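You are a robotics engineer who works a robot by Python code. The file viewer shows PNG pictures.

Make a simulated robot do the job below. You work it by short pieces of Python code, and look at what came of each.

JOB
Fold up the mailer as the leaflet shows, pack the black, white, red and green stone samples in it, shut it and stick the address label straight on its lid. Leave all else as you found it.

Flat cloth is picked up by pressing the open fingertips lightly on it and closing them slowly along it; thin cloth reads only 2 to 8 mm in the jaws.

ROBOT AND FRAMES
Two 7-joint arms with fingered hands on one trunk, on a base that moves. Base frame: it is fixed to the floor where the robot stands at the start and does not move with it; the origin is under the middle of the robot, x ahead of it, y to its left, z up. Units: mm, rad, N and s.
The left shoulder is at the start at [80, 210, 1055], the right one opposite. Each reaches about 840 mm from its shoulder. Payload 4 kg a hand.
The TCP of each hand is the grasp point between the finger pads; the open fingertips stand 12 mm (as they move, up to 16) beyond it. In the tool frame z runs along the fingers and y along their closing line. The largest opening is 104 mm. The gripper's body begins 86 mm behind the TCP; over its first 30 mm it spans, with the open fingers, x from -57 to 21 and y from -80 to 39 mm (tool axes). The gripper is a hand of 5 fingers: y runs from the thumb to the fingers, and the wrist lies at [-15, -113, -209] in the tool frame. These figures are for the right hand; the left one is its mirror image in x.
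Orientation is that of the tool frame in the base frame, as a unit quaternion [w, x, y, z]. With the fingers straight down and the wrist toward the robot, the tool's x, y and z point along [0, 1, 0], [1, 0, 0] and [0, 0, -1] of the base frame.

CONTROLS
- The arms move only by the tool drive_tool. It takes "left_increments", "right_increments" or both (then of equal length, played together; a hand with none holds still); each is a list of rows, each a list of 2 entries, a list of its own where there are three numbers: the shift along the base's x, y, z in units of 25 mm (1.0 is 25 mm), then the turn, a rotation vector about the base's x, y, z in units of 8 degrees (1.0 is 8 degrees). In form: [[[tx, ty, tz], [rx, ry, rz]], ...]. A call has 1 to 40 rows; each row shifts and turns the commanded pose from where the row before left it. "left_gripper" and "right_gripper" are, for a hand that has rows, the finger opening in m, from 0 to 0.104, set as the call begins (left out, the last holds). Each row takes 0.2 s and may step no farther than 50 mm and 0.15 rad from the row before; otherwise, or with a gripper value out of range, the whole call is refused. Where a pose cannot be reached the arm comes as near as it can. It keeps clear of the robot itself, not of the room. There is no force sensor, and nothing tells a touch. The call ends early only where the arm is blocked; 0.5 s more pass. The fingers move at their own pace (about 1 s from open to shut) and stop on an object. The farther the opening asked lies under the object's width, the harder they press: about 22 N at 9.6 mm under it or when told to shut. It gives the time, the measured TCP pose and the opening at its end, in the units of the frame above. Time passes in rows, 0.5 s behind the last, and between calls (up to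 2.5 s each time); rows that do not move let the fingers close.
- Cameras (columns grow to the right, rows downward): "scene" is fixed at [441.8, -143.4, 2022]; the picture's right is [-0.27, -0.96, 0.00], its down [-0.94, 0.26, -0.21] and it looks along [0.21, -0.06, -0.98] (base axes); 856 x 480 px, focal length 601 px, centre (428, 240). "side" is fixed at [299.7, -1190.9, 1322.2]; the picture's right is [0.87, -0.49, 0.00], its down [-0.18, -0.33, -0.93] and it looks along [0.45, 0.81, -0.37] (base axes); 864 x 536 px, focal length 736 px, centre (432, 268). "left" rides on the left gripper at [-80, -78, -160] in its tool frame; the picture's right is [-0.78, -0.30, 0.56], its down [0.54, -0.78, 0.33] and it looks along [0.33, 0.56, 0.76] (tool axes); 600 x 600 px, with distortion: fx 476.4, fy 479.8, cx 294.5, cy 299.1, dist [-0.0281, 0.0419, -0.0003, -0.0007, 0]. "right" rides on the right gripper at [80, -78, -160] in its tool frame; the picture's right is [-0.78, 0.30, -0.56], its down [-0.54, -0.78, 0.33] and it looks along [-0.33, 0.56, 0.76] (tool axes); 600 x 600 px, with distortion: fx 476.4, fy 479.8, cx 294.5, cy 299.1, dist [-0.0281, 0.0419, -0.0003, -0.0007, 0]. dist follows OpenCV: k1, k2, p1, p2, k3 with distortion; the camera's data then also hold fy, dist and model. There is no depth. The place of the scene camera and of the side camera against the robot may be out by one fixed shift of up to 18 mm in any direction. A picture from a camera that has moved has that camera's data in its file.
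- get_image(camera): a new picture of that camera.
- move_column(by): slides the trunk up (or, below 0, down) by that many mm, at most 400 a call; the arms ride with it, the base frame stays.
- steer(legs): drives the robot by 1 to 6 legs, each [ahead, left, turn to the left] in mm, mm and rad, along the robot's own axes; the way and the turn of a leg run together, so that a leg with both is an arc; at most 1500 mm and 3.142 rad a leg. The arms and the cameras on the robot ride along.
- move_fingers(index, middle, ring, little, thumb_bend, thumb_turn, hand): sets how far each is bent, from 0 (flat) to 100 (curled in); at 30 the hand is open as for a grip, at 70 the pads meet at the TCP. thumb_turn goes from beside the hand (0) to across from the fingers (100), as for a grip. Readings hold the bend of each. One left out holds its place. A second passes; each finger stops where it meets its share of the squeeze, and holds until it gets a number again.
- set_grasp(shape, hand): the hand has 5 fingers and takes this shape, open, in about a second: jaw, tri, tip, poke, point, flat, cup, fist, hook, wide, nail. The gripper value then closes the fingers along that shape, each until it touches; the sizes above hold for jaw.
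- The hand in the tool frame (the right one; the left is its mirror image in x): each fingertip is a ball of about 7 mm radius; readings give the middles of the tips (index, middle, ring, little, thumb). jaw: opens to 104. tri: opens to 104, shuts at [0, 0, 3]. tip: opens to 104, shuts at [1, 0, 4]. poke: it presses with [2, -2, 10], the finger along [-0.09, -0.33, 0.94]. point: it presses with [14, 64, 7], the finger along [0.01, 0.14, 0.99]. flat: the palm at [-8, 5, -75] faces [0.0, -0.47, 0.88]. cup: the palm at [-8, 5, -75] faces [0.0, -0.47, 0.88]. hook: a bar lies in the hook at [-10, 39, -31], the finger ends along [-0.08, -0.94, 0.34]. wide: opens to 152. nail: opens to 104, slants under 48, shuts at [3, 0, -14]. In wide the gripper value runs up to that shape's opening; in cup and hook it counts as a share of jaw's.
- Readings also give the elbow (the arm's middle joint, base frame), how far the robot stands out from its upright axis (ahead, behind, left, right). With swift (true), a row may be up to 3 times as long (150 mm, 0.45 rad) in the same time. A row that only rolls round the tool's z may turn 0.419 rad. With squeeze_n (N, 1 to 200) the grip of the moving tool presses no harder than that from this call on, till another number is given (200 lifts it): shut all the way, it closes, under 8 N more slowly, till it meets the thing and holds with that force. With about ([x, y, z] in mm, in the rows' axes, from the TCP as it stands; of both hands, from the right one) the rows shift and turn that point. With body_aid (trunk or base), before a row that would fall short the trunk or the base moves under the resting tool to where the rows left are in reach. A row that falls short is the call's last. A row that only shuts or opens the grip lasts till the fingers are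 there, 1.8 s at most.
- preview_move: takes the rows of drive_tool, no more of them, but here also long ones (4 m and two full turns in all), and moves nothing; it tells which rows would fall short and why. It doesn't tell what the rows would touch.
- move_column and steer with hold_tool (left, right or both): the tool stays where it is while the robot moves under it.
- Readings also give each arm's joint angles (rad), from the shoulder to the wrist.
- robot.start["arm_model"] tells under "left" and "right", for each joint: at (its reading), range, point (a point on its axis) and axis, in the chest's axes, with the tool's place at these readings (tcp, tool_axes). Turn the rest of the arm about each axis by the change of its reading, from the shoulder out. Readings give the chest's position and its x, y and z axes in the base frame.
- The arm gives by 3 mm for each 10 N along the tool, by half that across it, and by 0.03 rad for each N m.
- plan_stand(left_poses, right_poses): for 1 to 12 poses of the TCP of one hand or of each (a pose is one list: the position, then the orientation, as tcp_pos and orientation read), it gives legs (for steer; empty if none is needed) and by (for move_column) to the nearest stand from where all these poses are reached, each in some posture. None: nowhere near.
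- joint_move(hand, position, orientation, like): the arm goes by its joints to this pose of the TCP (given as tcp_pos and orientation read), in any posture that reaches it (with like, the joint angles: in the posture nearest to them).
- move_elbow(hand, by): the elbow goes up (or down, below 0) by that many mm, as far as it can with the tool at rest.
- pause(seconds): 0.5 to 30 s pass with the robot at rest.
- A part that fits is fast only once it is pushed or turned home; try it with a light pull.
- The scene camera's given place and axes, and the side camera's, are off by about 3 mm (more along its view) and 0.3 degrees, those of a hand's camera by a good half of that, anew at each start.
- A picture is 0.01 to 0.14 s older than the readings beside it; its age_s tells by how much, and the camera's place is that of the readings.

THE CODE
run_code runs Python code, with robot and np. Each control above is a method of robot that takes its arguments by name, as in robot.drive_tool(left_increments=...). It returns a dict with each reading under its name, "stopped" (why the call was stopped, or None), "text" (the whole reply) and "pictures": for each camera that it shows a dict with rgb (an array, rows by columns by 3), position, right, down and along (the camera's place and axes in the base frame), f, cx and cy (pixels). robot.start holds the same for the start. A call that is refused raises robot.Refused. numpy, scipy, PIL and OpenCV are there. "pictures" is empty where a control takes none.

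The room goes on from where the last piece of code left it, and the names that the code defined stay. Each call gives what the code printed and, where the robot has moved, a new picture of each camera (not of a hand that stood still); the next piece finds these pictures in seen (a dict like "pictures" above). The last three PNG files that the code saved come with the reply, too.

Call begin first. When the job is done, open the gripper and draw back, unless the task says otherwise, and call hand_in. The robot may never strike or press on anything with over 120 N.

Request:
begin()

```text
The code runs in /workdir/runs/start0.
clock: 0.0
left_tcp_pos: [521.2, 305.4, 1045.4]
left_orientation: [0.0, 0.707, 0.707, -0.002]
left_grip_width: 103.6
left_shape: jaw
left_bend: [30.0, 30.0, 30.0, 30.0, 30.0, 97.0]
left_fingertips: [[-6.5, 57.9, 3.6], [10.9, 59.2, 3.6], [27.8, 59.6, -0.1], [42.8, 56.6, -19.4], [-0.2, -59.1, 2.5]]
left_joint angles: [0.735, 1.429, -0.513, 1.56, 0.902, -2.014, 0.309]
left_elbow: [291.9, 413.8, 995.5]
right_tcp_pos: [470.3, -77.6, 1122.6]
right_orientation: [0.0, 0.707, 0.707, 0.0]
right_grip_width: 103.8
right_shape: jaw
right_bend: [30.0, 30.0, 30.0, 30.0, 30.0, 97.0]
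right_fingertips: [[6.4, 57.8, 2.4], [-10.9, 58.5, 4.4], [-28.6, 59.2, -0.2], [-42.8, 56.7, -19.5], [0.3, -59.0, 2.5]]
right_joint angles: [-0.946, 1.726, 0.578, 1.524, -1.295, -2.014, -0.442]
right_elbow: [248.2, 39.4, 1083.4]
trunk travel left (down, up): [-430.0, 410.0]
robot x, y, heading: [-0.9, 1.8, 0.002]
stands out: [598.0, 270.0, 489.0, 299.0]
chest position: [3.0, 2.5, 1054.7]
chest axes: [[1.0, 0.0, -0.0027], [0.0, 1.0, -0.0014], [0.0027, 0.0014, 1.0]]
at 0 s; pictures: scene, right, left, side
```

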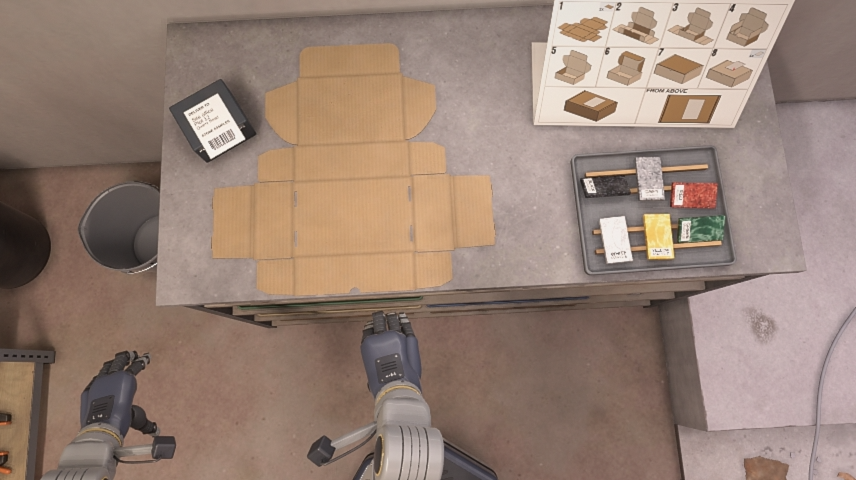

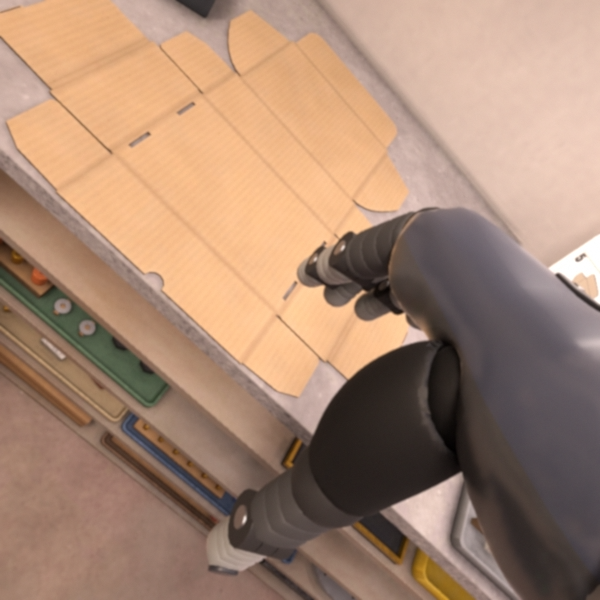

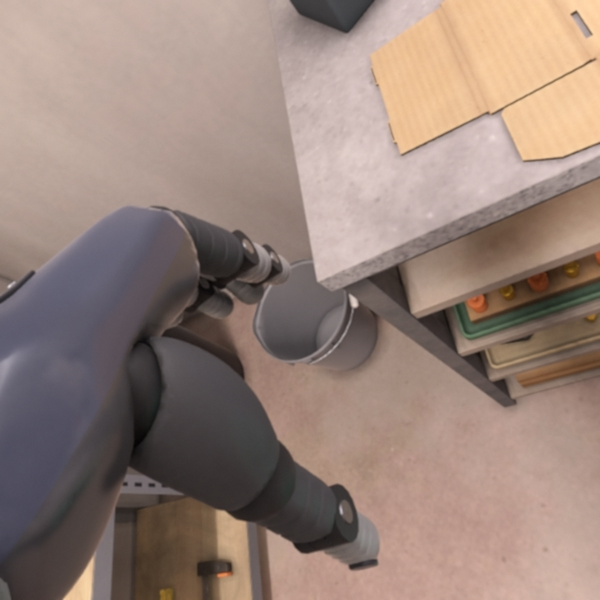

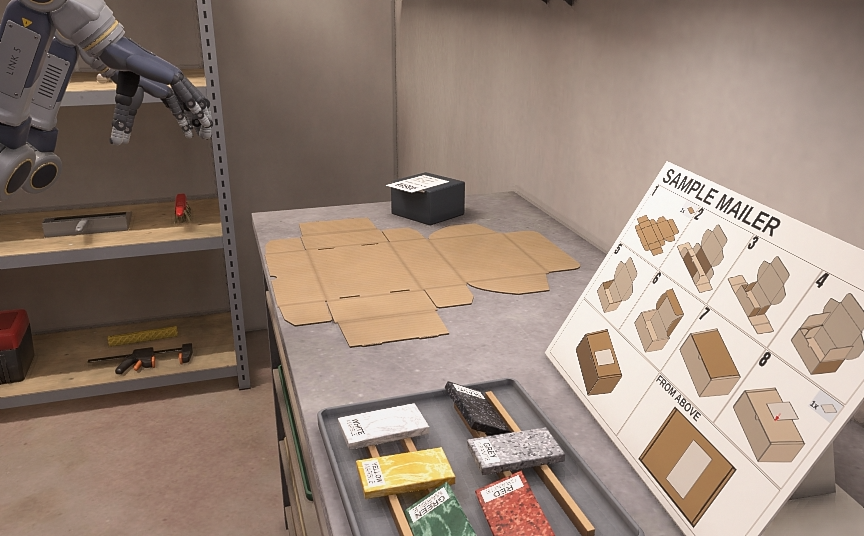

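```python
import cv2, numpy as np
from PIL import Image
P=robot.start['pictures']
for k,v in P.items():
    print(k,{a:(np.round(b,4).tolist() if a!='rgb' and not isinstance(b,str) else None) for a,b in v.items() if a!='rgb'})
def crop(img,x0,y0,x1,y1,s,name):
    c=img[y0:y1,x0:x1]
    c=cv2.resize(c,None,fx=s,fy=s,interpolation=cv2.INTER_CUBIC)
    Image.fromarray(c).save(name)
crop(P['scene']['rgb'],520,0,810,140,5,'a.png')
crop(P['side']['rgb'],530,150,864,536,3,'b.png')
crop(P['scene']['rgb'],150,20,510,320,4,'c.png')
print(robot.start.keys())
print(robot.start['arm_model'])
```

```text
scene {'position': [441.8, -143.4, 2022.0], 'right': [-0.2653, -0.9642, 0.0], 'down': [-0.9421, 0.2592, -0.2129], 'along': [0.2052, -0.0565, -0.9771], 'f': 601.4, 'cx': 428.0, 'cy': 240.0, 'age_s': 0.086}
right {'position': [393.1, 3.9, 1282.6], 'right': [0.297, -0.7752, 0.5575], 'down': [-0.7775, -0.5353, -0.3302], 'along': [0.5544, -0.3353, -0.7617], 'f': 476.4, 'cx': 294.5, 'cy': 299.1, 'fy': 479.8, 'dist': [-0.0281, 0.0419, -0.0003, -0.0007, 0.0], 'model': None, 'age_s': 0.082}
left {'position': [445.3, 224.7, 1206.9], 'right': [-0.2963, -0.7768, -0.5559], 'down': [-0.7767, 0.5346, -0.3331], 'along': [0.5559, 0.333, -0.7616], 'f': 476.4, 'cx': 294.5, 'cy': 299.1, 'fy': 479.8, 'dist': [-0.0281, 0.0419, -0.0003, -0.0007, 0.0], 'model': None, 'age_s': 0.076}
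side {'position': [299.7, -1190.9, 1322.2], 'right': [0.8741, -0.4858, 0.0], 'down': [-0.1808, -0.3252, -0.9282], 'along': [0.4509, 0.8113, -0.3721], 'f': 736.3, 'cx': 432.0, 'cy': 268.0, 'age_s': 0.082}
dict_keys(['stopped', 'text', 'clock', 'left_tcp_pos', 'left_orientation', 'left_grip_width', 'left_shape', 'left_bend', 'left_fingertips', 'left_joint angles', 'left_elbow', 'right_tcp_pos', 'right_orientation', 'right_grip_width', 'right_shape', 'right_bend', 'right_fingertips', 'right_joint angles', 'right_elbow', 'trunk travel left (down, up)', 'robot x, y, heading', 'stands out', 'chest position', 'chest axes', 'pictures', 'arm_model'])
{'left': {'at': [0.73443, 1.42995, -0.51278, 1.55998, 0.90199, -2.01463, 0.30892], 'range': [[-1.8675, 1.8675], [-1.15192, 2.16421], [-2.56563, 2.56563], [0.03491, 2.56563], [-2.86234, 2.86234], [-2.00713, 2.00713], [-3.00197, 3.00197]], 'point': [[77.0, 208.4, 70.6], [77.2, 208.5, 0.6], [143.3, 268.2, -11.8], [289.4, 413.3, -57.9], [315.6, 373.4, 27.8], [402.3, 317.1, 203.6], [444.7, 317.2, 147.9]], 'axis': [[-0.0027, -0.0014, 1.0], [0.6701, -0.7423, 0.0008], [-0.7353, -0.6637, 0.1374], [0.5342, -0.6923, -0.4852], [-0.4251, 0.2762, -0.862], [-0.2421, -0.9523, -0.1857], [-0.6052, -0.0015, 0.7961]], 'slides': [False, False, False, False, False, False, False], 'tcp': [516.7, 302.5, -5.1], 'tool_axes': [[0.0, 1.0, 0.0018], [1.0, 0.0, 0.0042], [0.0042, 0.0018, -1.0]]}, 'right': {'at': [-0.94544, 1.72543, 0.57718, 1.5242, -1.29451, -2.01359, -0.44122], 'range': [[-1.8675, 1.8675], [-1.15192, 2.16421], [-2.56563, 2.56563], [0.03491, 2.56563], [-2.86234, 2.86234], [-2.00713, 2.00713], [-3.00197, 3.00197]], 'point': [[77.0, -211.6, 70.0], [77.2, -211.5, 0.0], [129.2, -139.4, 14.1], [243.3, 37.3, 30.5], [269.6, -16.3, 108.3], [349.4, -95.4, 278.5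], [391.7, -95.3, 222.8]], 'axis': [[0.0027, 0.0014, -1.0], [0.8108, -0.5854, 0.0014], [0.5779, 0.8009, 0.1568], [0.7301, -0.4216, -0.5378], [0.3911, -0.3875, 0.8348], [-0.3399, -0.9037, -0.2603], [0.6052, 0.0016, -0.796]], 'slides': [False, False, False, False, False, False, False], 'tcp': [463.7, -80.0, 69.8], 'tool_axes': [[0.0, 1.0, 0.002], [1.0, 0.0, 0.0043], [0.0043, 0.002, -1.0]]}}
at 0 s; pictures: a.png, b.png, c.png
```

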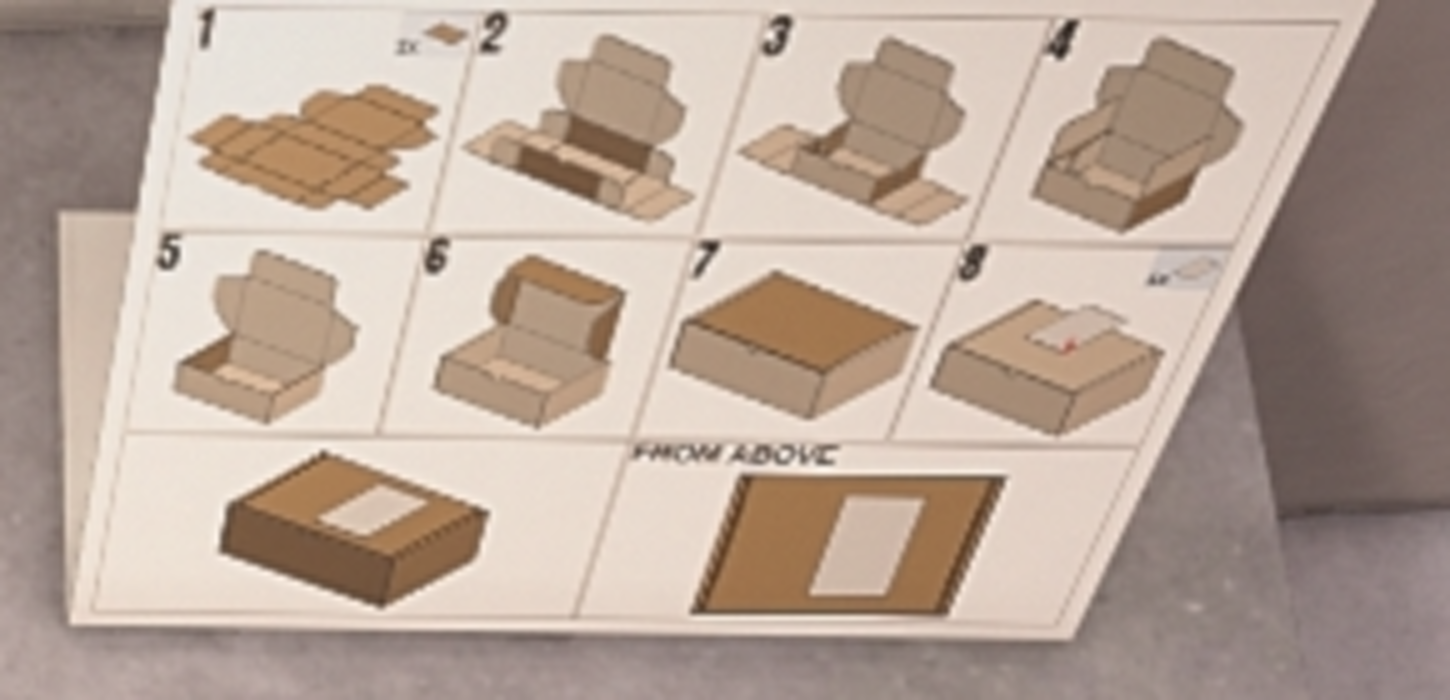

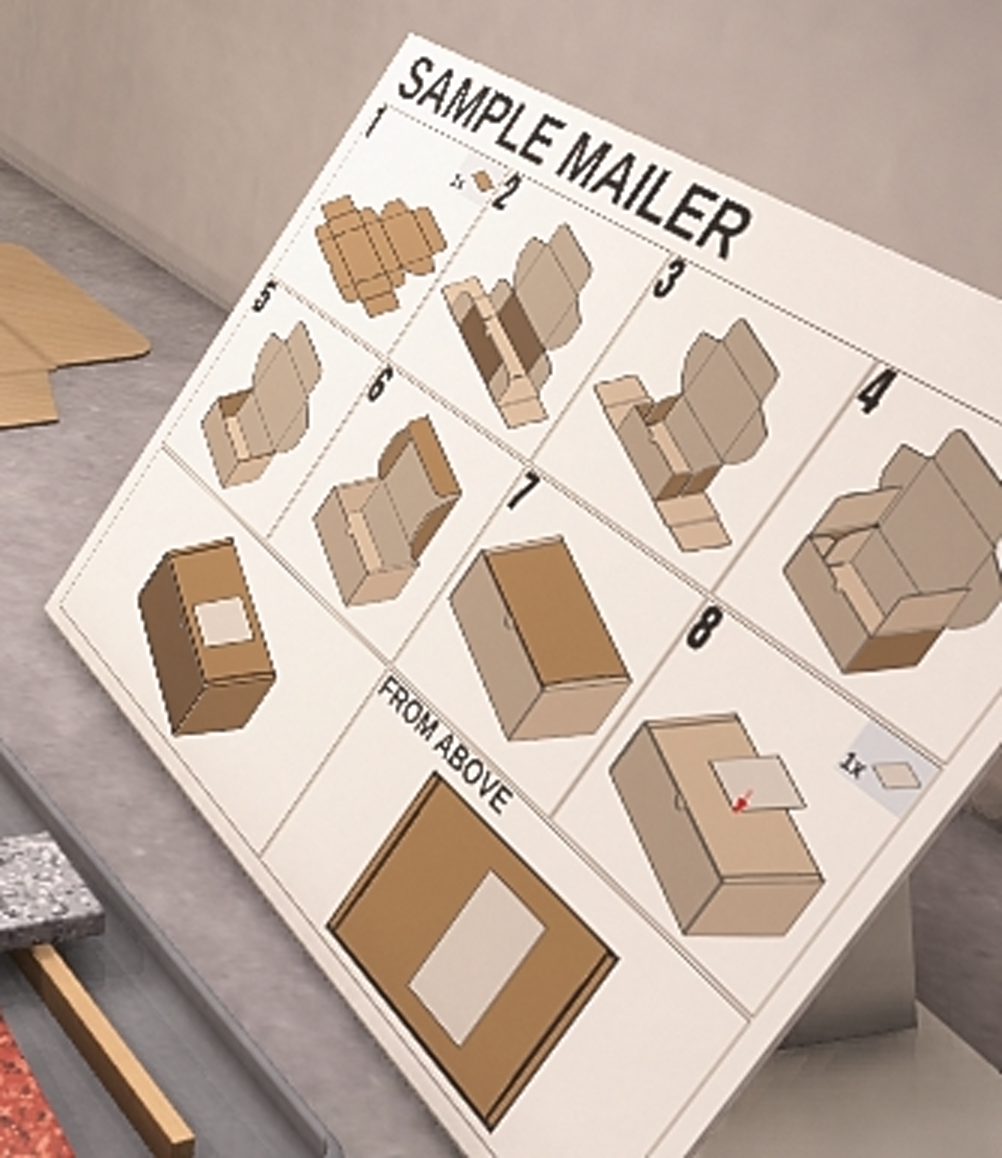

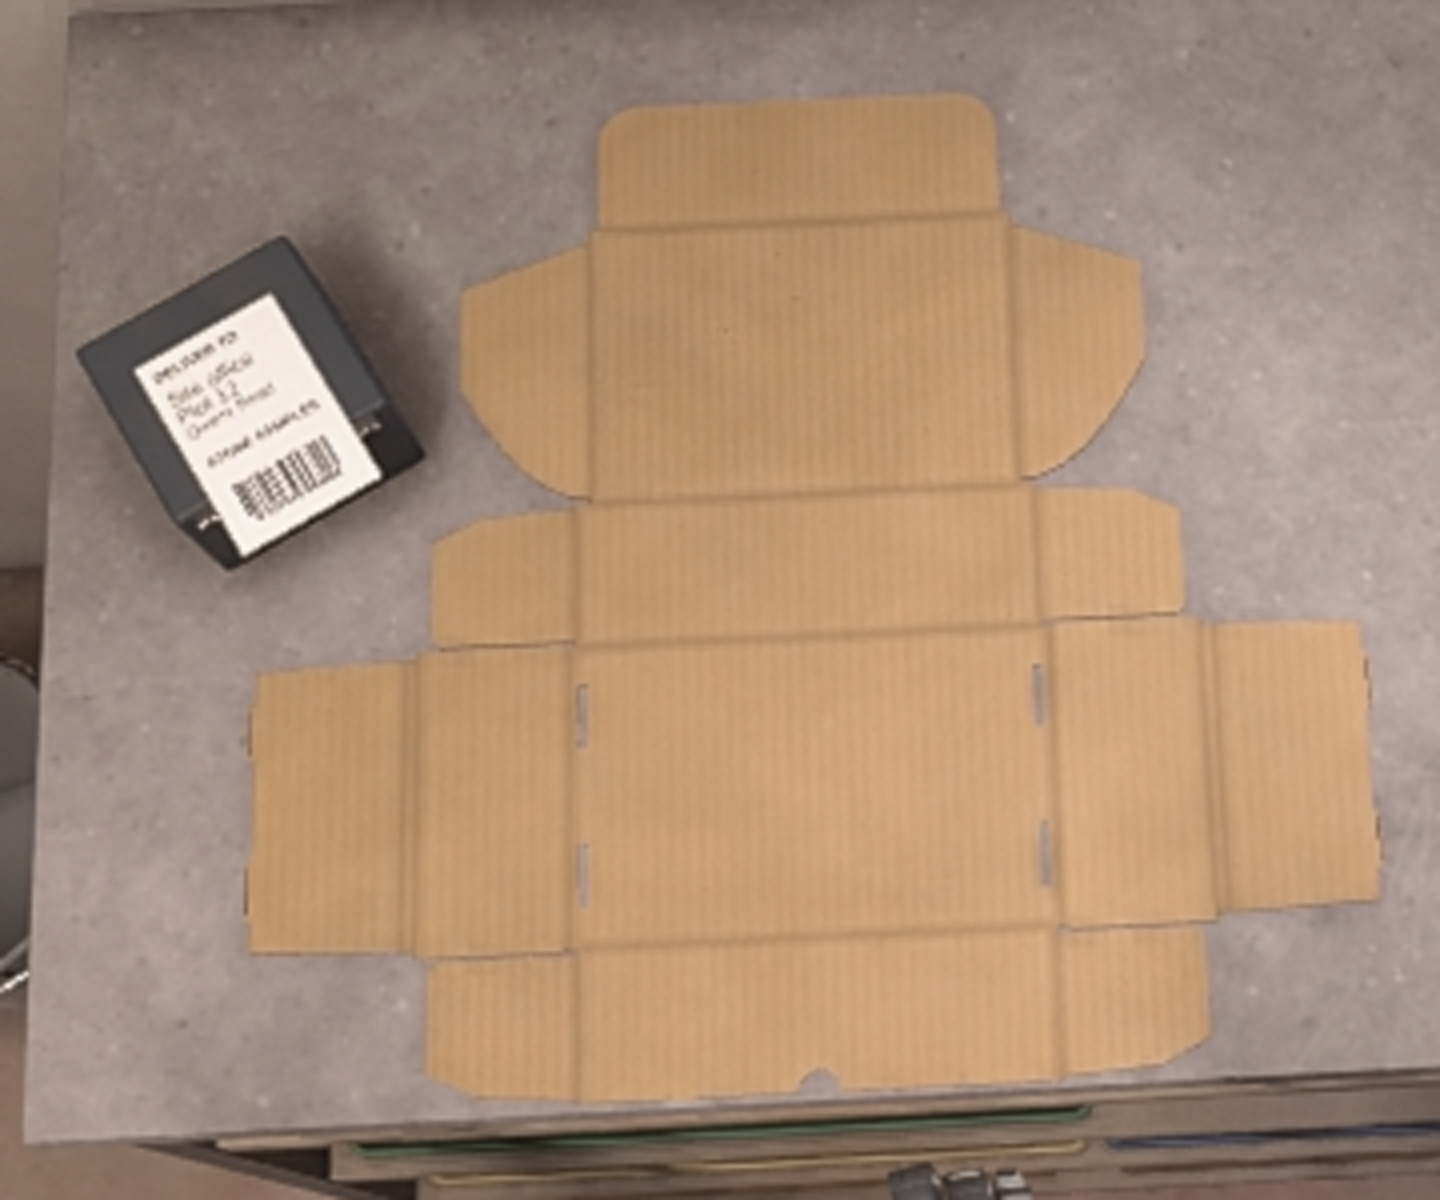

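```python
def ray(c,u,v):
    if 'dist' in c and c['dist'] is not None:
        K=np.array([[c['f'],0,c['cx']],[0,c['fy'],c['cy']],[0,0,1.]])
        p=cv2.undistortPoints(np.array([[[u,v]]],float),K,np.array(c['dist'],float))[0,0]
    else:
        p=[(u-c['cx'])/c['f'],(v-c['cy'])/c['f']]
    d=np.array(c['along'])+p[0]*np.array(c['right'])+p[1]*np.array(c['down'])
    return np.array(c['position'],float),d/np.linalg.norm(d)
def proj(c,X):
    X=np.atleast_2d(np.array(X,float))-np.array(c['position'])
    z=X@np.array(c['along']); x=X@np.array(c['right'])/z; y=X@np.array(c['down'])/z
    if 'dist' in c and c['dist'] is not None:
        k1,k2,p1,p2,k3=c['dist']; r2=x*x+y*y; f=1+k1*r2+k2*r2*r2+k3*r2**3
        x,y=x*f+2*p1*x*y+p2*(r2+2*x*x), y*f+p1*(r2+2*y*y)+2*p2*x*y
        return np.stack([c['cx']+c['f']*x,c['cy']+c['fy']*y],1)
    return np.stack([c['cx']+c['f']*x,c['cy']+c['f']*y],1)
def tri(obs):
    A=np.zeros((3,3));b=np.zeros(3);R=[]
    for c,u,v in obs:
        o,d=ray(c,u,v);M=np.eye(3)-np.outer(d,d);A+=M;b+=M@o;R.append((o,M))
    X=np.linalg.solve(A,b)
    return X,[round(float(np.linalg.norm(M@(X-o))),1) for o,M in R]
def onz(c,u,v,z):
    o,d=ray(c,u,v);return o+d*(z-o[2])/d[2]
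def gcrop(img,x0,y0,x1,y1,s,name,step=20):
    c=cv2.resize(img[y0:y1,x0:x1],None,fx=s,fy=s,interpolation=cv2.INTER_CUBIC).copy()
    for x in range((x0//step+1)*step,x1,step):
        X=int((x-x0+0.5)*s); cv2.line(c,(X,0),(X,8),(255,0,0),1); cv2.putText(c,str(x),(X-12,20),0,0.4,(255,0,0),1)
    for y in range((y0//step+1)*step,y1,step):
        Y=int((y-y0+0.5)*s); cv2.line(c,(0,Y),(8,Y),(255,0,0),1); cv2.putText(c,str(y),(10,Y+4),0,0.4,(255,0,0),1)
    Image.fromarray(c).save(name)
crop(P['right']['rgb'],0,0,440,420,3,'a.png')
crop(P['left']['rgb'],280,0,600,320,4,'b.png')
crop(P['side']['rgb'],240,160,600,360,4,'c.png')
```

```text
at 0 s; pictures: a.png, b.png, c.png
```

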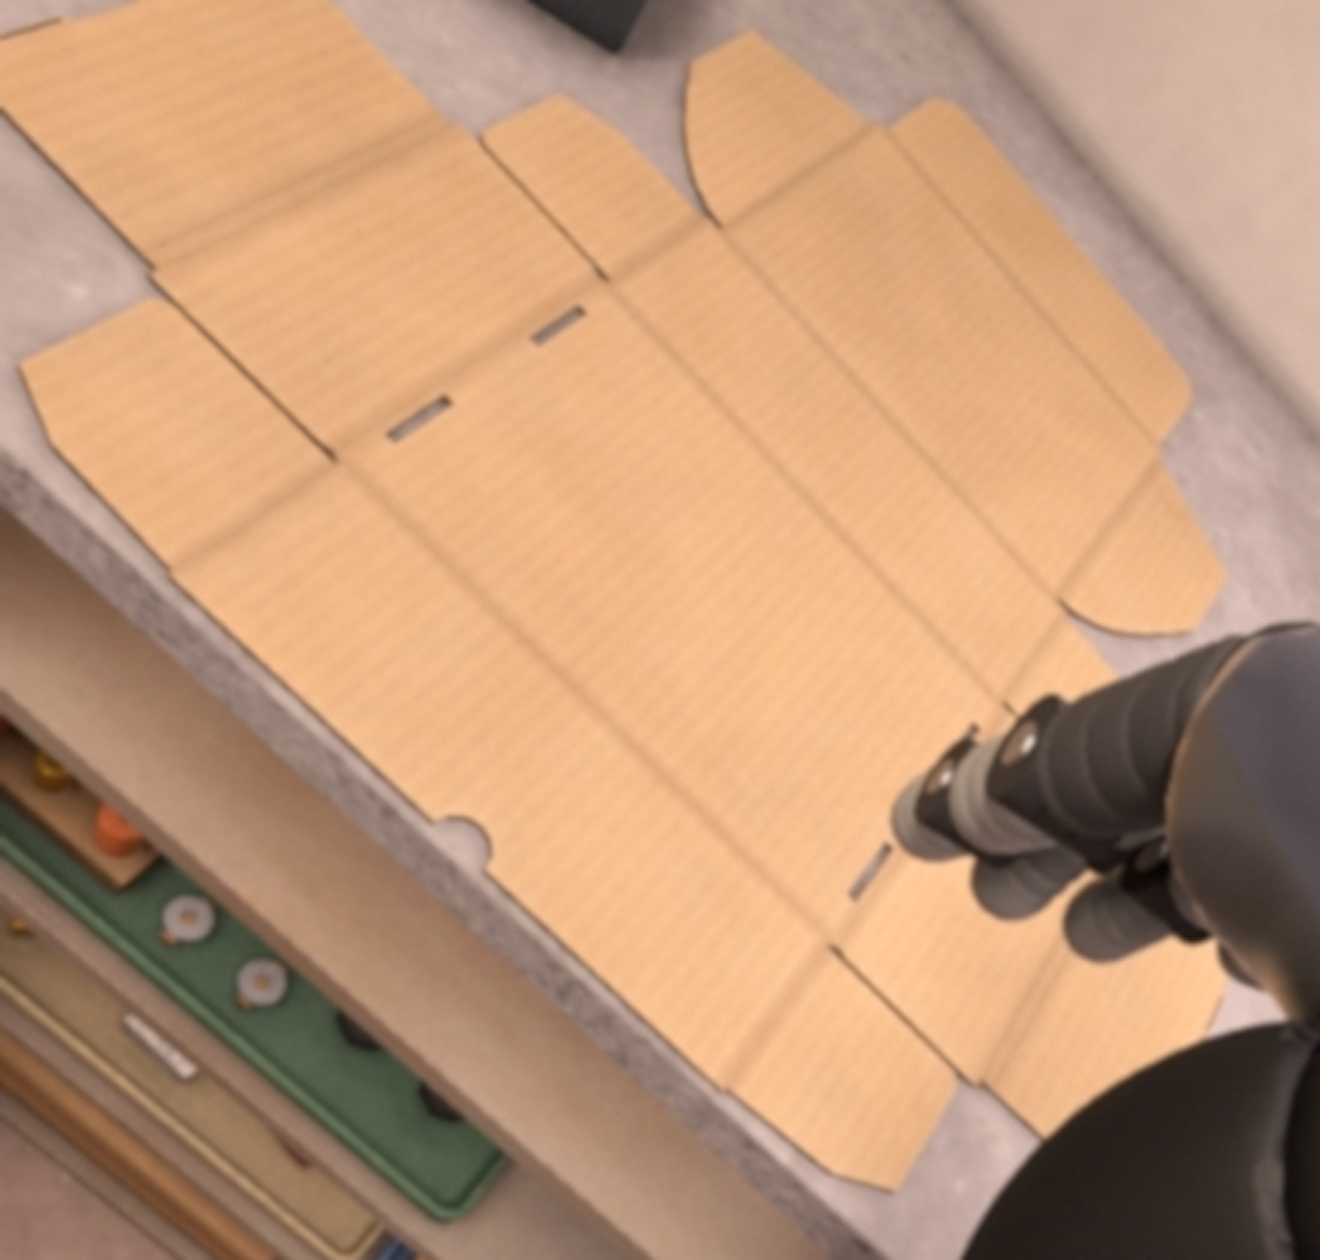

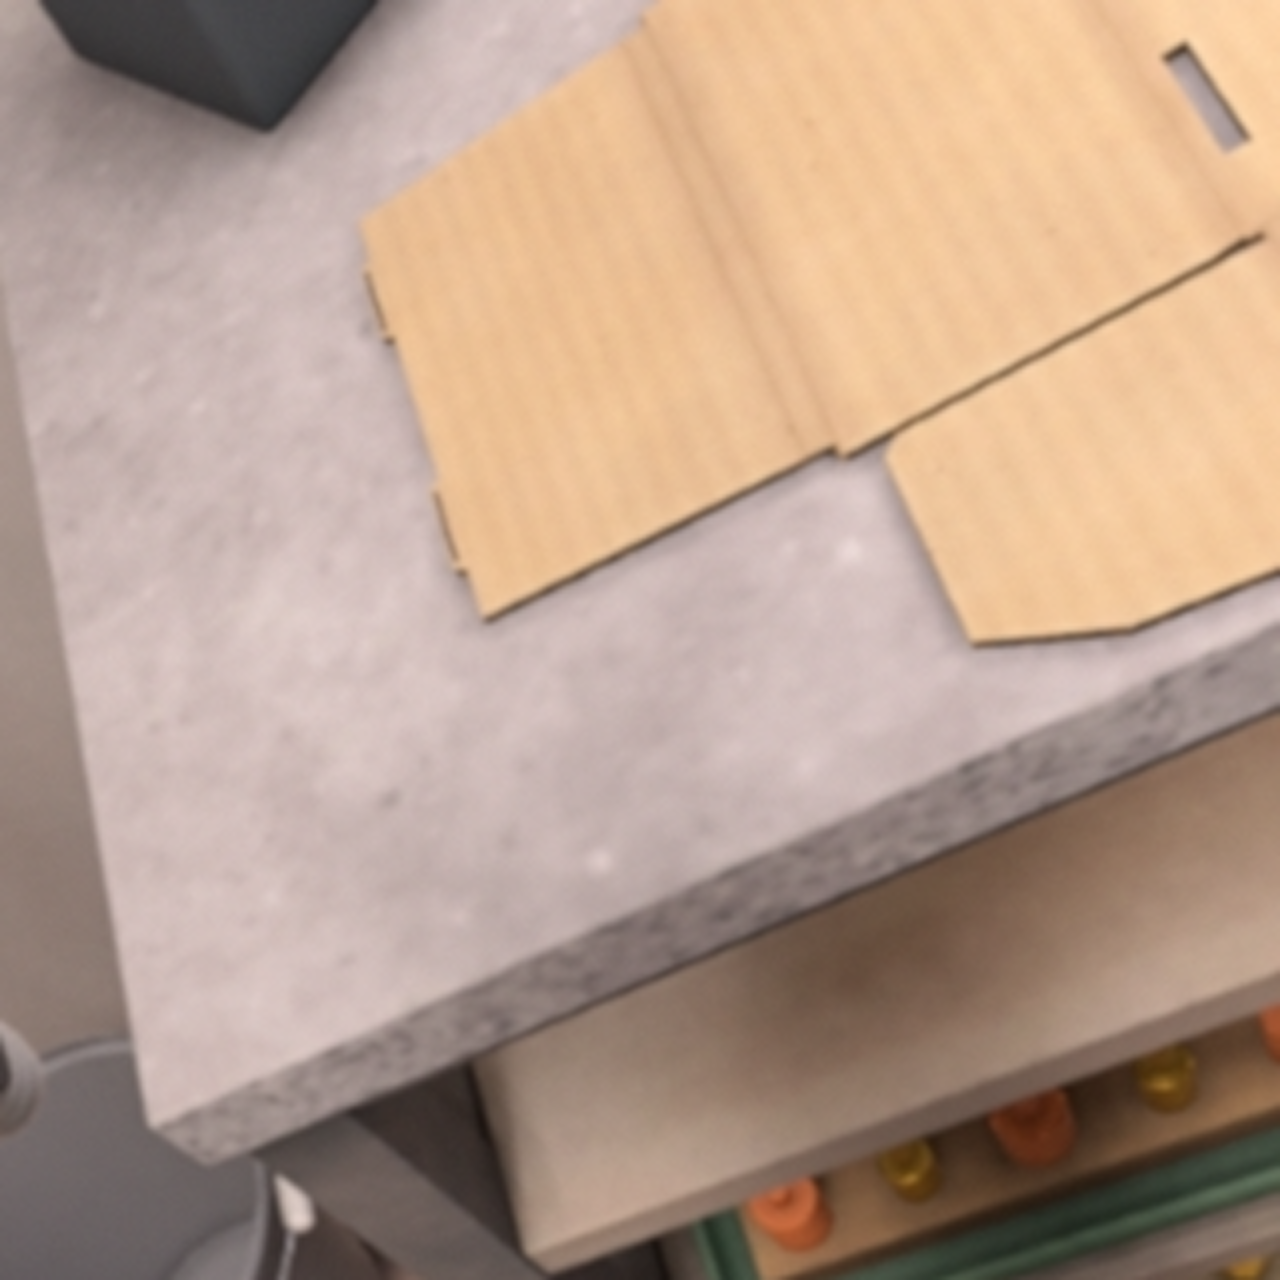

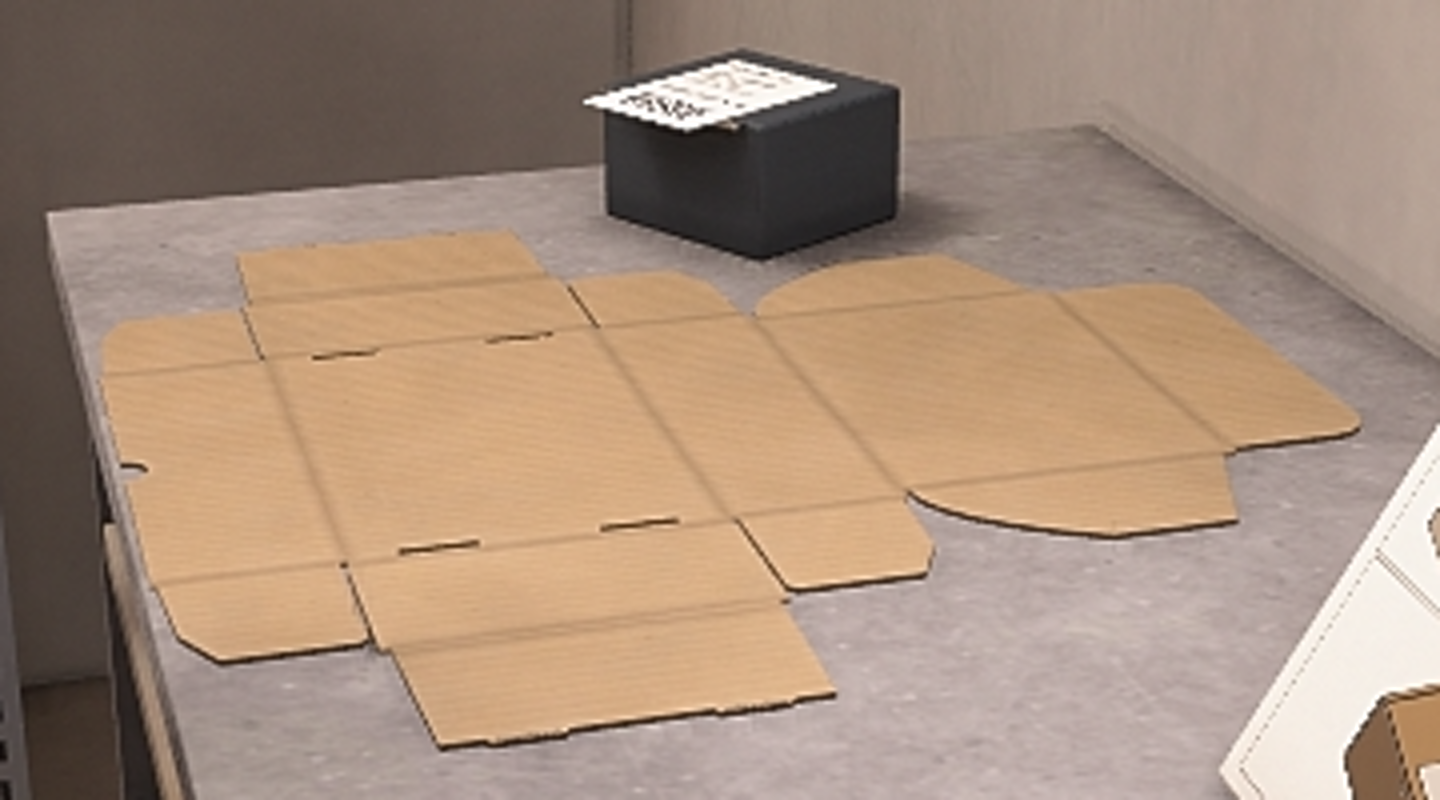

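```python
def cp(c,x0,y0,s): return lambda X,Y:(c,x0+(X+.5)/s-.5,y0+(Y+.5)/s-.5)
S=cp(P['scene'],150,20,4);R_=cp(P['right'],0,0,3);L_=cp(P['left'],280,0,4);D_=cp(P['side'],240,160,4)
pts={'A':dict(s=S(250,951),l=L_(485,616),d=D_(238,255)),
'B':dict(s=S(429,1078),r=R_(20,367),l=L_(973,641)),
'C':dict(s=S(583,875),r=R_(419,419),l=L_(1206,97),d=D_(346,354)),
'D':dict(s=S(582,716),r=R_(558,326),d=D_(520,337)),
'E':dict(s=S(1045,853),r=R_(870,872),d=D_(440,546)),
'F':dict(s=S(1208,1040),r=R_(893,1190),d=D_(222,660)),
'G':dict(s=S(1381,898),d=D_(442,745)),
'H':dict(s=S(1359,621),d=D_(835,692)),
'T':dict(s=S(25,1142),l=L_(150,1127),d=D_(48,213))}
np.set_printoptions(precision=1,suppress=True,linewidth=150)
for k,o in pts.items():
    print(k, 'all',tri(list(o.values())))
    if 'r' in o and 'l' in o: print('   hands',tri([o['r'],o['l']]))
    if 's' in o and 'd' in o: print('   fixed',tri([o['s'],o['d']]))
```

```text
A all (array([771.5, 218.6, 841.5]), [5.2, 9.6, 6.5])
   fixed (array([767.7, 214.5, 839.3]), [2.7, 2.7])
B all (array([684.7, 146.1, 851.8]), [8.5, 4.1, 5.1])
   hands (array([685.5, 150.1, 853.7]), [1.6, 1.6])
C all (array([765.4,  49.6, 844.3]), [5.9, 6.1, 7.0, 8.1])
   hands (array([762.8,  53.7, 855.3]), [1.6, 1.6])
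   fixed (array([761.2,  45.3, 840.4]), [2.8, 2.8])
D all (array([845.6,  31.3, 842.6]), [4.8, 8.3, 5.7])
   fixed (array([842.7,  27.6, 840.2]), [2.6, 2.6])
E all (array([ 713.7, -180.4,  842. ]), [2.1, 5.6, 4.7])
   fixed (array([ 711.3, -181.8,  840.4]), [2.0, 2.0])
F all (array([ 601.5, -235.5,  840.6]), [1.5, 4.5, 3.1])
   fixed (array([ 599.6, -235.5,  838.9]), [0.7, 0.7])
G all (array([ 644.6, -338.5,  839.9]), [1.6, 1.6])
   fixed (array([ 644.6, -338.5,  839.9]), [1.6, 1.6])
H all (array([ 786.4, -369.1,  839.7]), [2.6, 2.6])
   fixed (array([ 786.4, -369.1,  839.7]), [2.6, 2.6])
T all (array([707.4, 347.5, 837.6]), [7.4, 10.2, 5.4])
   fixed (array([703.7, 340.2, 837. ]), [2.5, 2.5])
at 0 s; pictures: none, as the robot has not moved
```

```python
def rect(c,z,org,ang,x0,x1,y0,y1,s,name=None,grid=50):
    # frame: u ahead (angle ang), v left. picture: up = +u, left = +v
    ex=np.array([np.cos(ang),np.sin(ang),0]);ey=np.array([-np.sin(ang),np.cos(ang),0])
    us=np.arange(x1,x0,-1/s);vs=np.arange(y1,y0,-1/s)
    U,V=np.meshgrid(us,vs,indexing='ij')
    X=np.array([org[0],org[1],z])+U[...,None]*ex+V[...,None]*ey
    p=proj(c,X.reshape(-1,3)).reshape(U.shape+(2,)).astype(np.float32)
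    im=cv2.remap(c['rgb'],p[...,0],p[...,1],cv2.INTER_CUBIC).copy()
    if grid:
        for u in range(int(np.ceil(x0/grid))*grid,int(x1),grid):
            Y=int(round((x1-u)*s));cv2.line(im,(0,Y),(10,Y),(255,0,0),1);cv2.putText(im,str(u),(12,Y+4),0,0.4,(255,0,0),1)
            for v in range(int(np.ceil(y0/grid))*grid,int(y1),grid):
                cv2.circle(im,(int(round((y1-v)*s)),Y),1,(0,0,255),-1)
        for v in range(int(np.ceil(y0/grid))*grid,int(y1),grid):
            Xp=int(round((y1-v)*s));cv2.line(im,(Xp,0),(Xp,10),(255,0,0),1);cv2.putText(im,str(v),(Xp-12,22),0,0.4,(255,0,0),1)
    if name: Image.fromarray(im).save(name)
    return im
sl=[onz(*S(*p),840) for p in [(583,875),(582,716),(1045,853),(1038,694)]]
print(np.array(sl)); ctr=np.mean(sl,0); d=(sl[0]+sl[1]-sl[2]-sl[3]); ang=np.arctan2(d[1],d[0])-np.pi/2
print(ctr,np.degrees(ang))
rect(P['scene'],840,ctr,ang,-200,480,-320,450,2,'a.png')
rect(P['scene'],840,ctr,ang,-200,480,-1000,-300,2,'b.png');
```

```text
[[ 764.1   44.7  840. ]
 [ 845.4   26.9  840. ]
 [ 713.4 -182.4  840. ]
 [ 794.9 -200.6  840. ]]
[779.4 -77.8 840. ] -12.546889658428071
at 0 s; pictures: a.png, b.png
```

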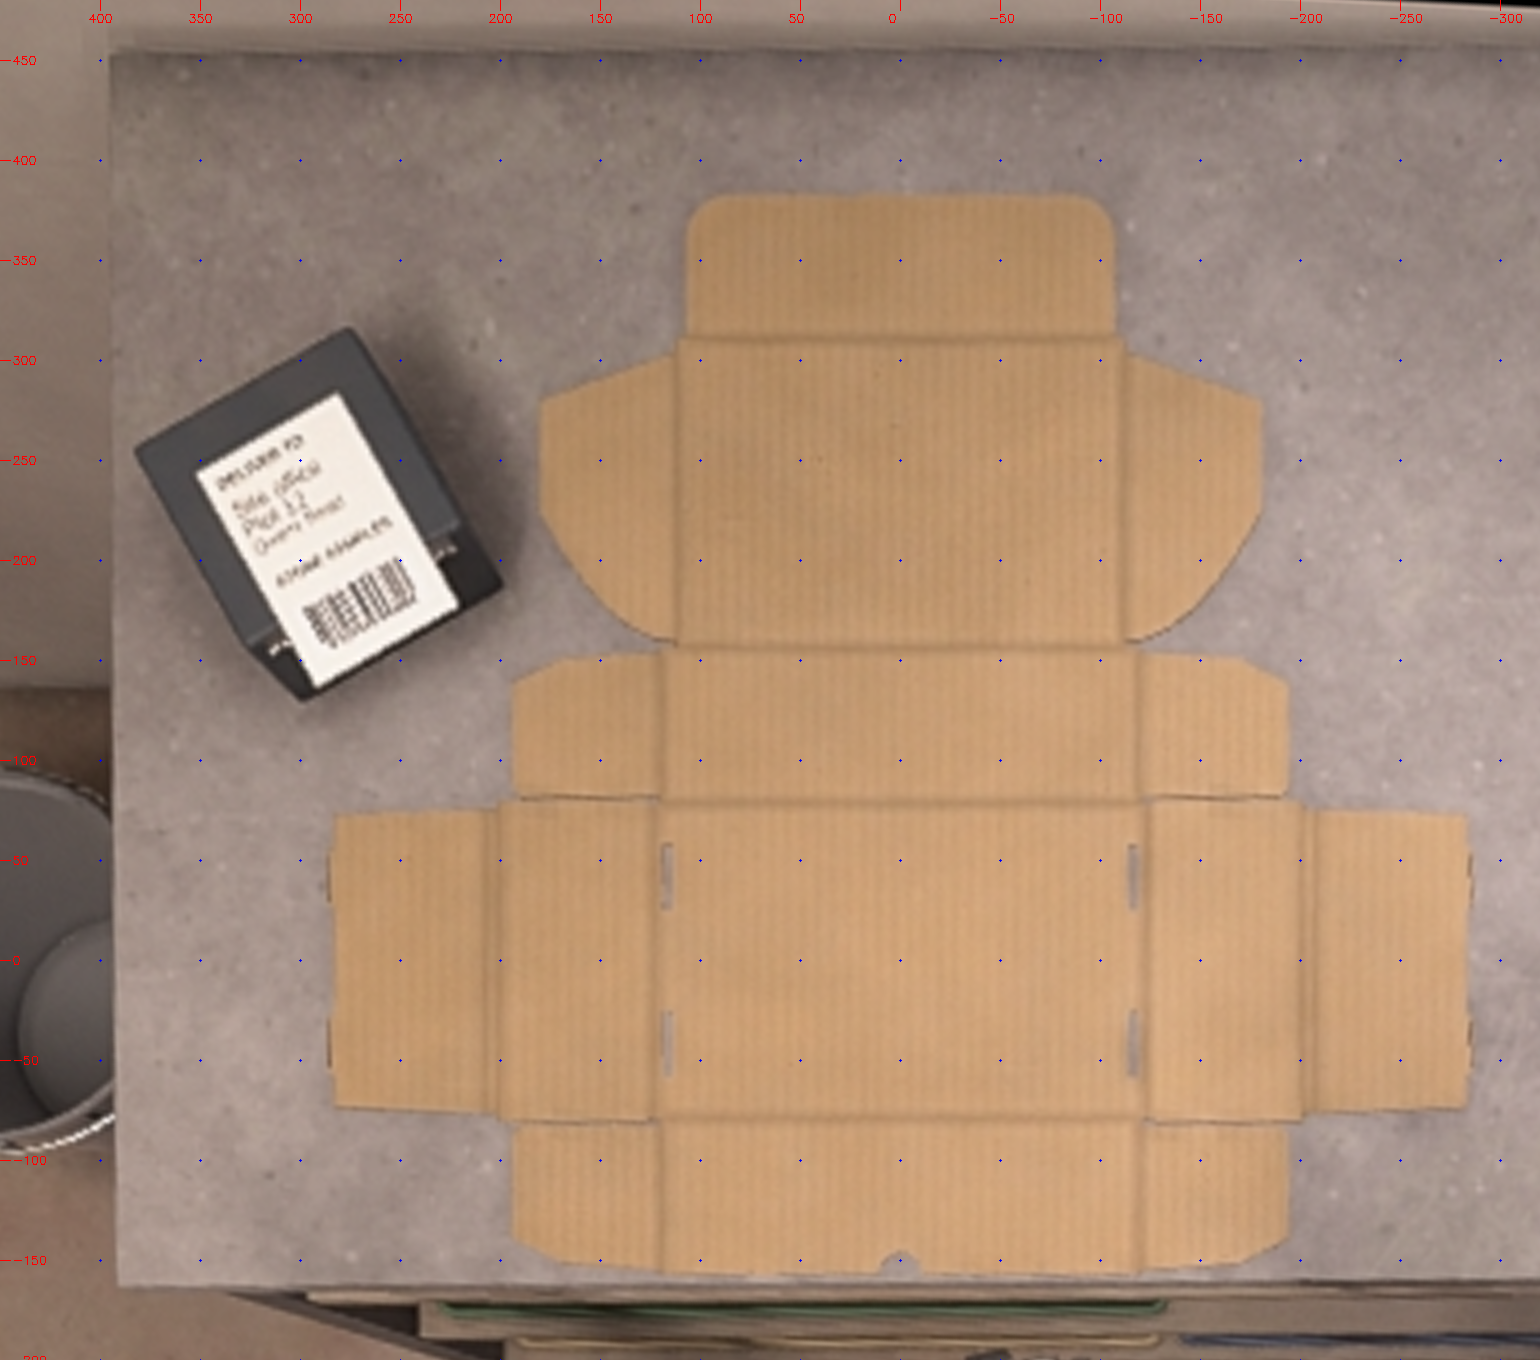

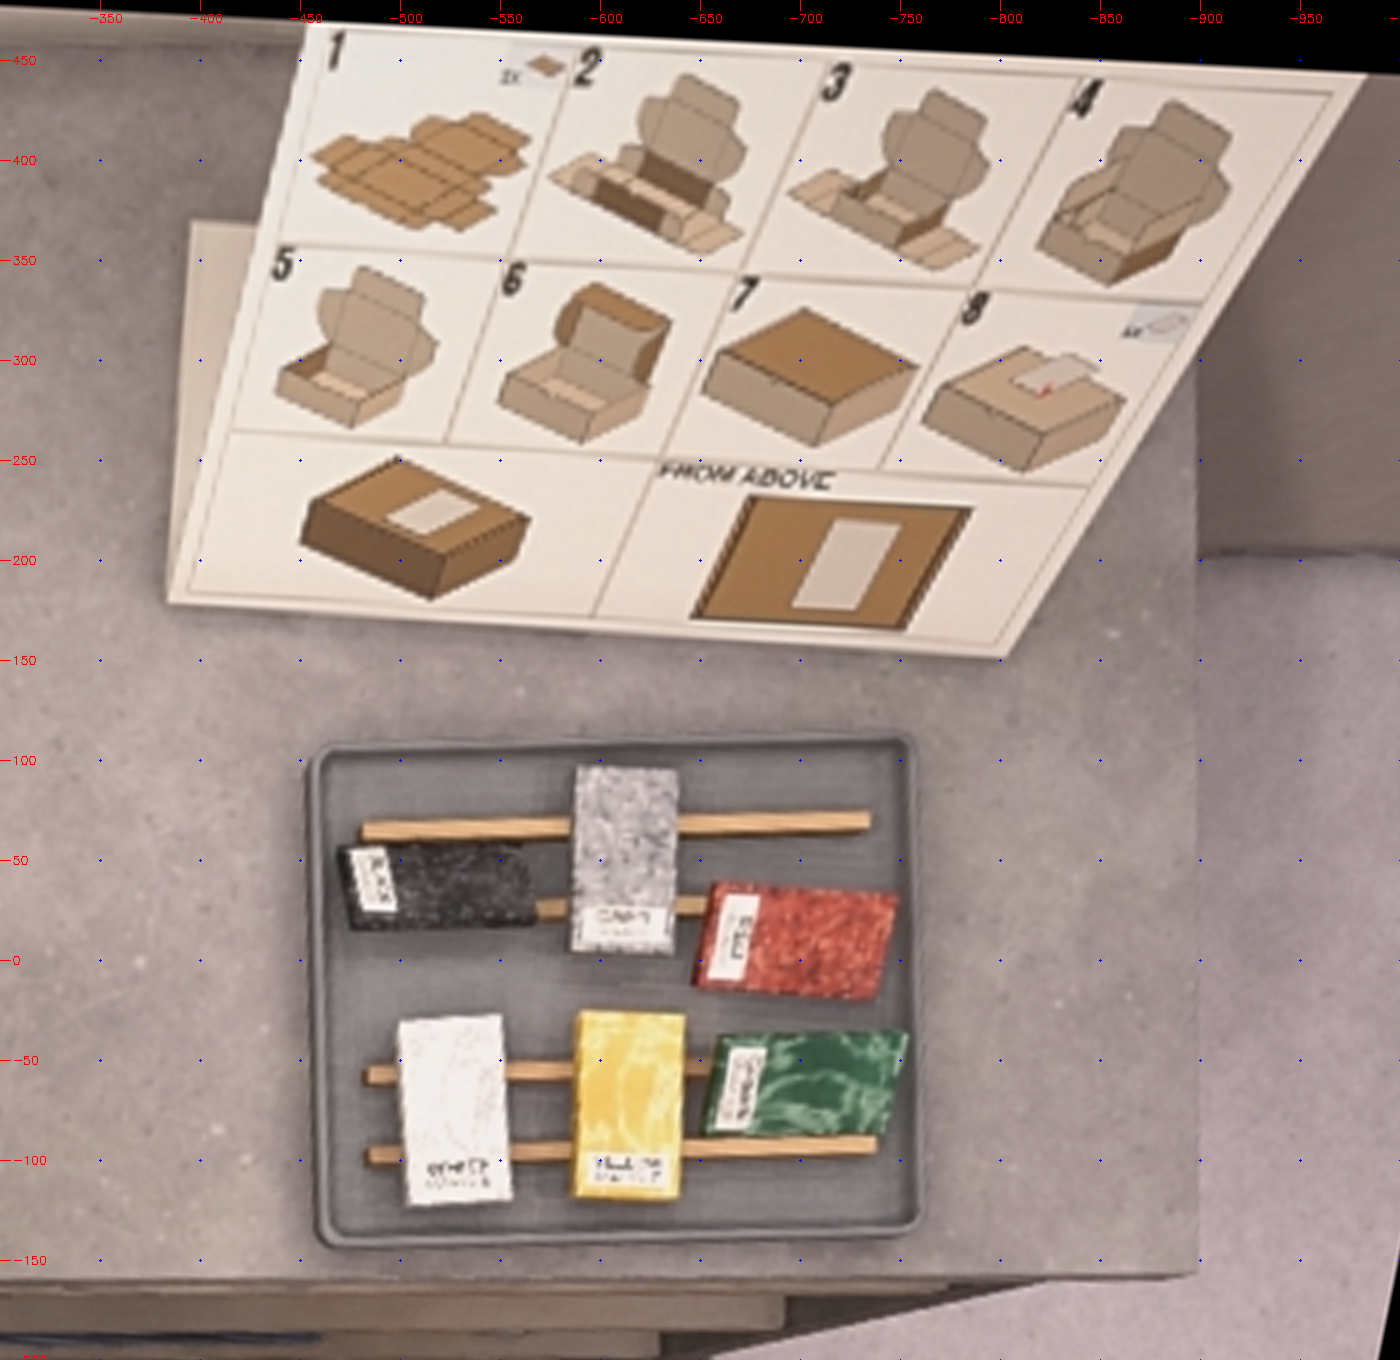

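```python
import time
from scipy.spatial.transform import Rotation as Rot
ANG=np.radians(-12.55); ORG=np.array([781.,-73.,0])
RT=Rot.from_euler('z',ANG).as_matrix()
def T2B(p): return ORG+np.array(p,float)@RT.T
def B2T(p): return (np.array(p,float)-ORG)@RT
for z in (0,100,200,300):
    print(z,[B2T(onz(P['scene'],u,v,z)) for u,v in [(688,300),(700,428),(680,428)]], [onz(P['scene'],u,v,z) for u,v in [(497,475),(443,440),(365,455)]])
tgt=T2B([-620,0,0]); print(tgt)
r=robot.steer(legs=[[0,0,float(ANG-0.002)]])
print(r['text'])
x,y,h=r['robot x, y, heading']
d=Rot.from_euler('z',-h).as_matrix()@(tgt-np.array([x,y,0]))
r=robot.steer(legs=[[float(d[0]),float(d[1]),0]])
print(r['text'])
```

```text
0 [array([ -125.8, -1028.6,     0. ]), array([ -538.3, -1008.8,     0. ]), array([-535.2, -944.5,    0. ])] [array([  73., -269.,    0.]), array([ 220.4, -132.5,    0. ]), array([242.5, 119.9,   0. ])]
100 [array([-135.2, -984.8,  100. ]), array([-527.3, -966. ,  100. ]), array([-524.3, -904.8,  100. ])] [array([  91.3, -262.8,  100. ]), array([ 231.4, -133. ,  100. ]), array([252.4, 106.9, 100. ])]
200 [array([-144.6, -941. ,  200. ]), array([-516.3, -923.1,  200. ]), array([-513.5, -865.2,  200. ])] [array([ 109.5, -256.5,  200. ]), array([ 242.3, -133.6,  200. ]), array([262.2,  93.9, 200. ])]
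300 [array([-154. , -897.1,  300. ]), array([-505.3, -880.3,  300. ]), array([-502.6, -825.5,  300. ])] [array([ 127.8, -250.3,  300. ]), array([ 253.3, -134.1,  300. ]), array([272.1,  80.9, 300. ])]
[175.8  61.7   0. ]
clock: 1.6
left_tcp_pos: [577.2, 185.2, 1047.1]
left_orientation: [0.0, 0.78, 0.626, -0.001]
left_grip_width: 103.6
left_shape: jaw
left_bend: [30.0, 30.0, 30.0, 30.0, 30.0, 97.0]
left_fingertips: [[-6.5, 57.9, 3.6], [10.9, 59.2, 3.6], [27.8, 59.6, -0.1], [42.8, 56.6, -19.4], [-0.2, -59.1, 2.5]]
left_joint angles: [0.733, 1.429, -0.513, 1.559, 0.902, -2.016, 0.309]
left_elbow: [374.5, 341.3, 994.0]
right_tcp_pos: [440.8, -176.6, 1121.9]
right_orientation: [0.0, 0.78, 0.626, -0.001]
right_grip_width: 103.8
right_shape: jaw
right_bend: [30.0, 30.0, 30.0, 30.0, 30.0, 97.0]
right_fingertips: [[6.4, 57.8, 2.4], [-10.9, 58.5, 4.4], [-28.6, 59.2, -0.2], [-42.8, 56.7, -19.5], [0.3, -59.0, 2.5]]
right_joint angles: [-0.944, 1.726, 0.578, 1.522, -1.295, -2.014, -0.442]
right_elbow: [248.5, -15.4, 1084.5]
trunk travel left (down, up): [-430.0, 410.0]
robot x, y, heading: [-2.4, -4.0, -0.222]
stands out: [599.0, 270.0, 488.0, 299.0]
chest position: [3.6, 1.4, 1055.3]
chest axes: [[0.9763, -0.2165, -0.0028], [0.2165, 0.9763, -0.0011], [0.003, 0.0005, 1.0]]
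clock: 3.6
left_tcp_pos: [759.1, 252.9, 1046.0]
left_orientation: [-0.001, 0.78, 0.626, -0.004]
left_grip_width: 103.6
left_shape: jaw
left_bend: [30.0, 30.0, 30.0, 30.0, 30.0, 97.0]
left_fingertips: [[-6.5, 57.9, 3.6], [10.9, 59.2, 3.6], [27.8, 59.6, -0.1], [42.8, 56.6, -19.4], [-0.2, -59.1, 2.5]]
left_joint angles: [0.735, 1.429, -0.513, 1.557, 0.902, -2.014, 0.309]
left_elbow: [556.6, 407.4, 994.2]
right_tcp_pos: [625.4, -110.3, 1120.9]
right_orientation: [0.0, 0.78, 0.626, -0.002]
right_grip_width: 103.8
right_shape: jaw
right_bend: [30.0, 30.0, 30.0, 30.0, 30.0, 97.0]
right_fingertips: [[6.4, 57.8, 2.4], [-10.9, 58.5, 4.4], [-28.6, 59.2, -0.2], [-42.8, 56.7, -19.5], [0.3, -59.0, 2.5]]
right_joint angles: [-0.944, 1.724, 0.578, 1.52, -1.295, -2.014, -0.44]
right_elbow: [430.7, 48.9, 1082.8]
trunk travel left (down, up): [-430.0, 410.0]
robot x, y, heading: [184.5, 63.7, -0.221]
stands out: [600.0, 270.0, 489.0, 298.0]
chest position: [185.9, 67.7, 1053.7]
chest axes: [[0.9764, -0.2161, -0.0037], [0.2161, 0.9764, -0.0019], [0.0041, 0.0011, 1.0]]
at 4 s; pictures: scene, right, left, side
```

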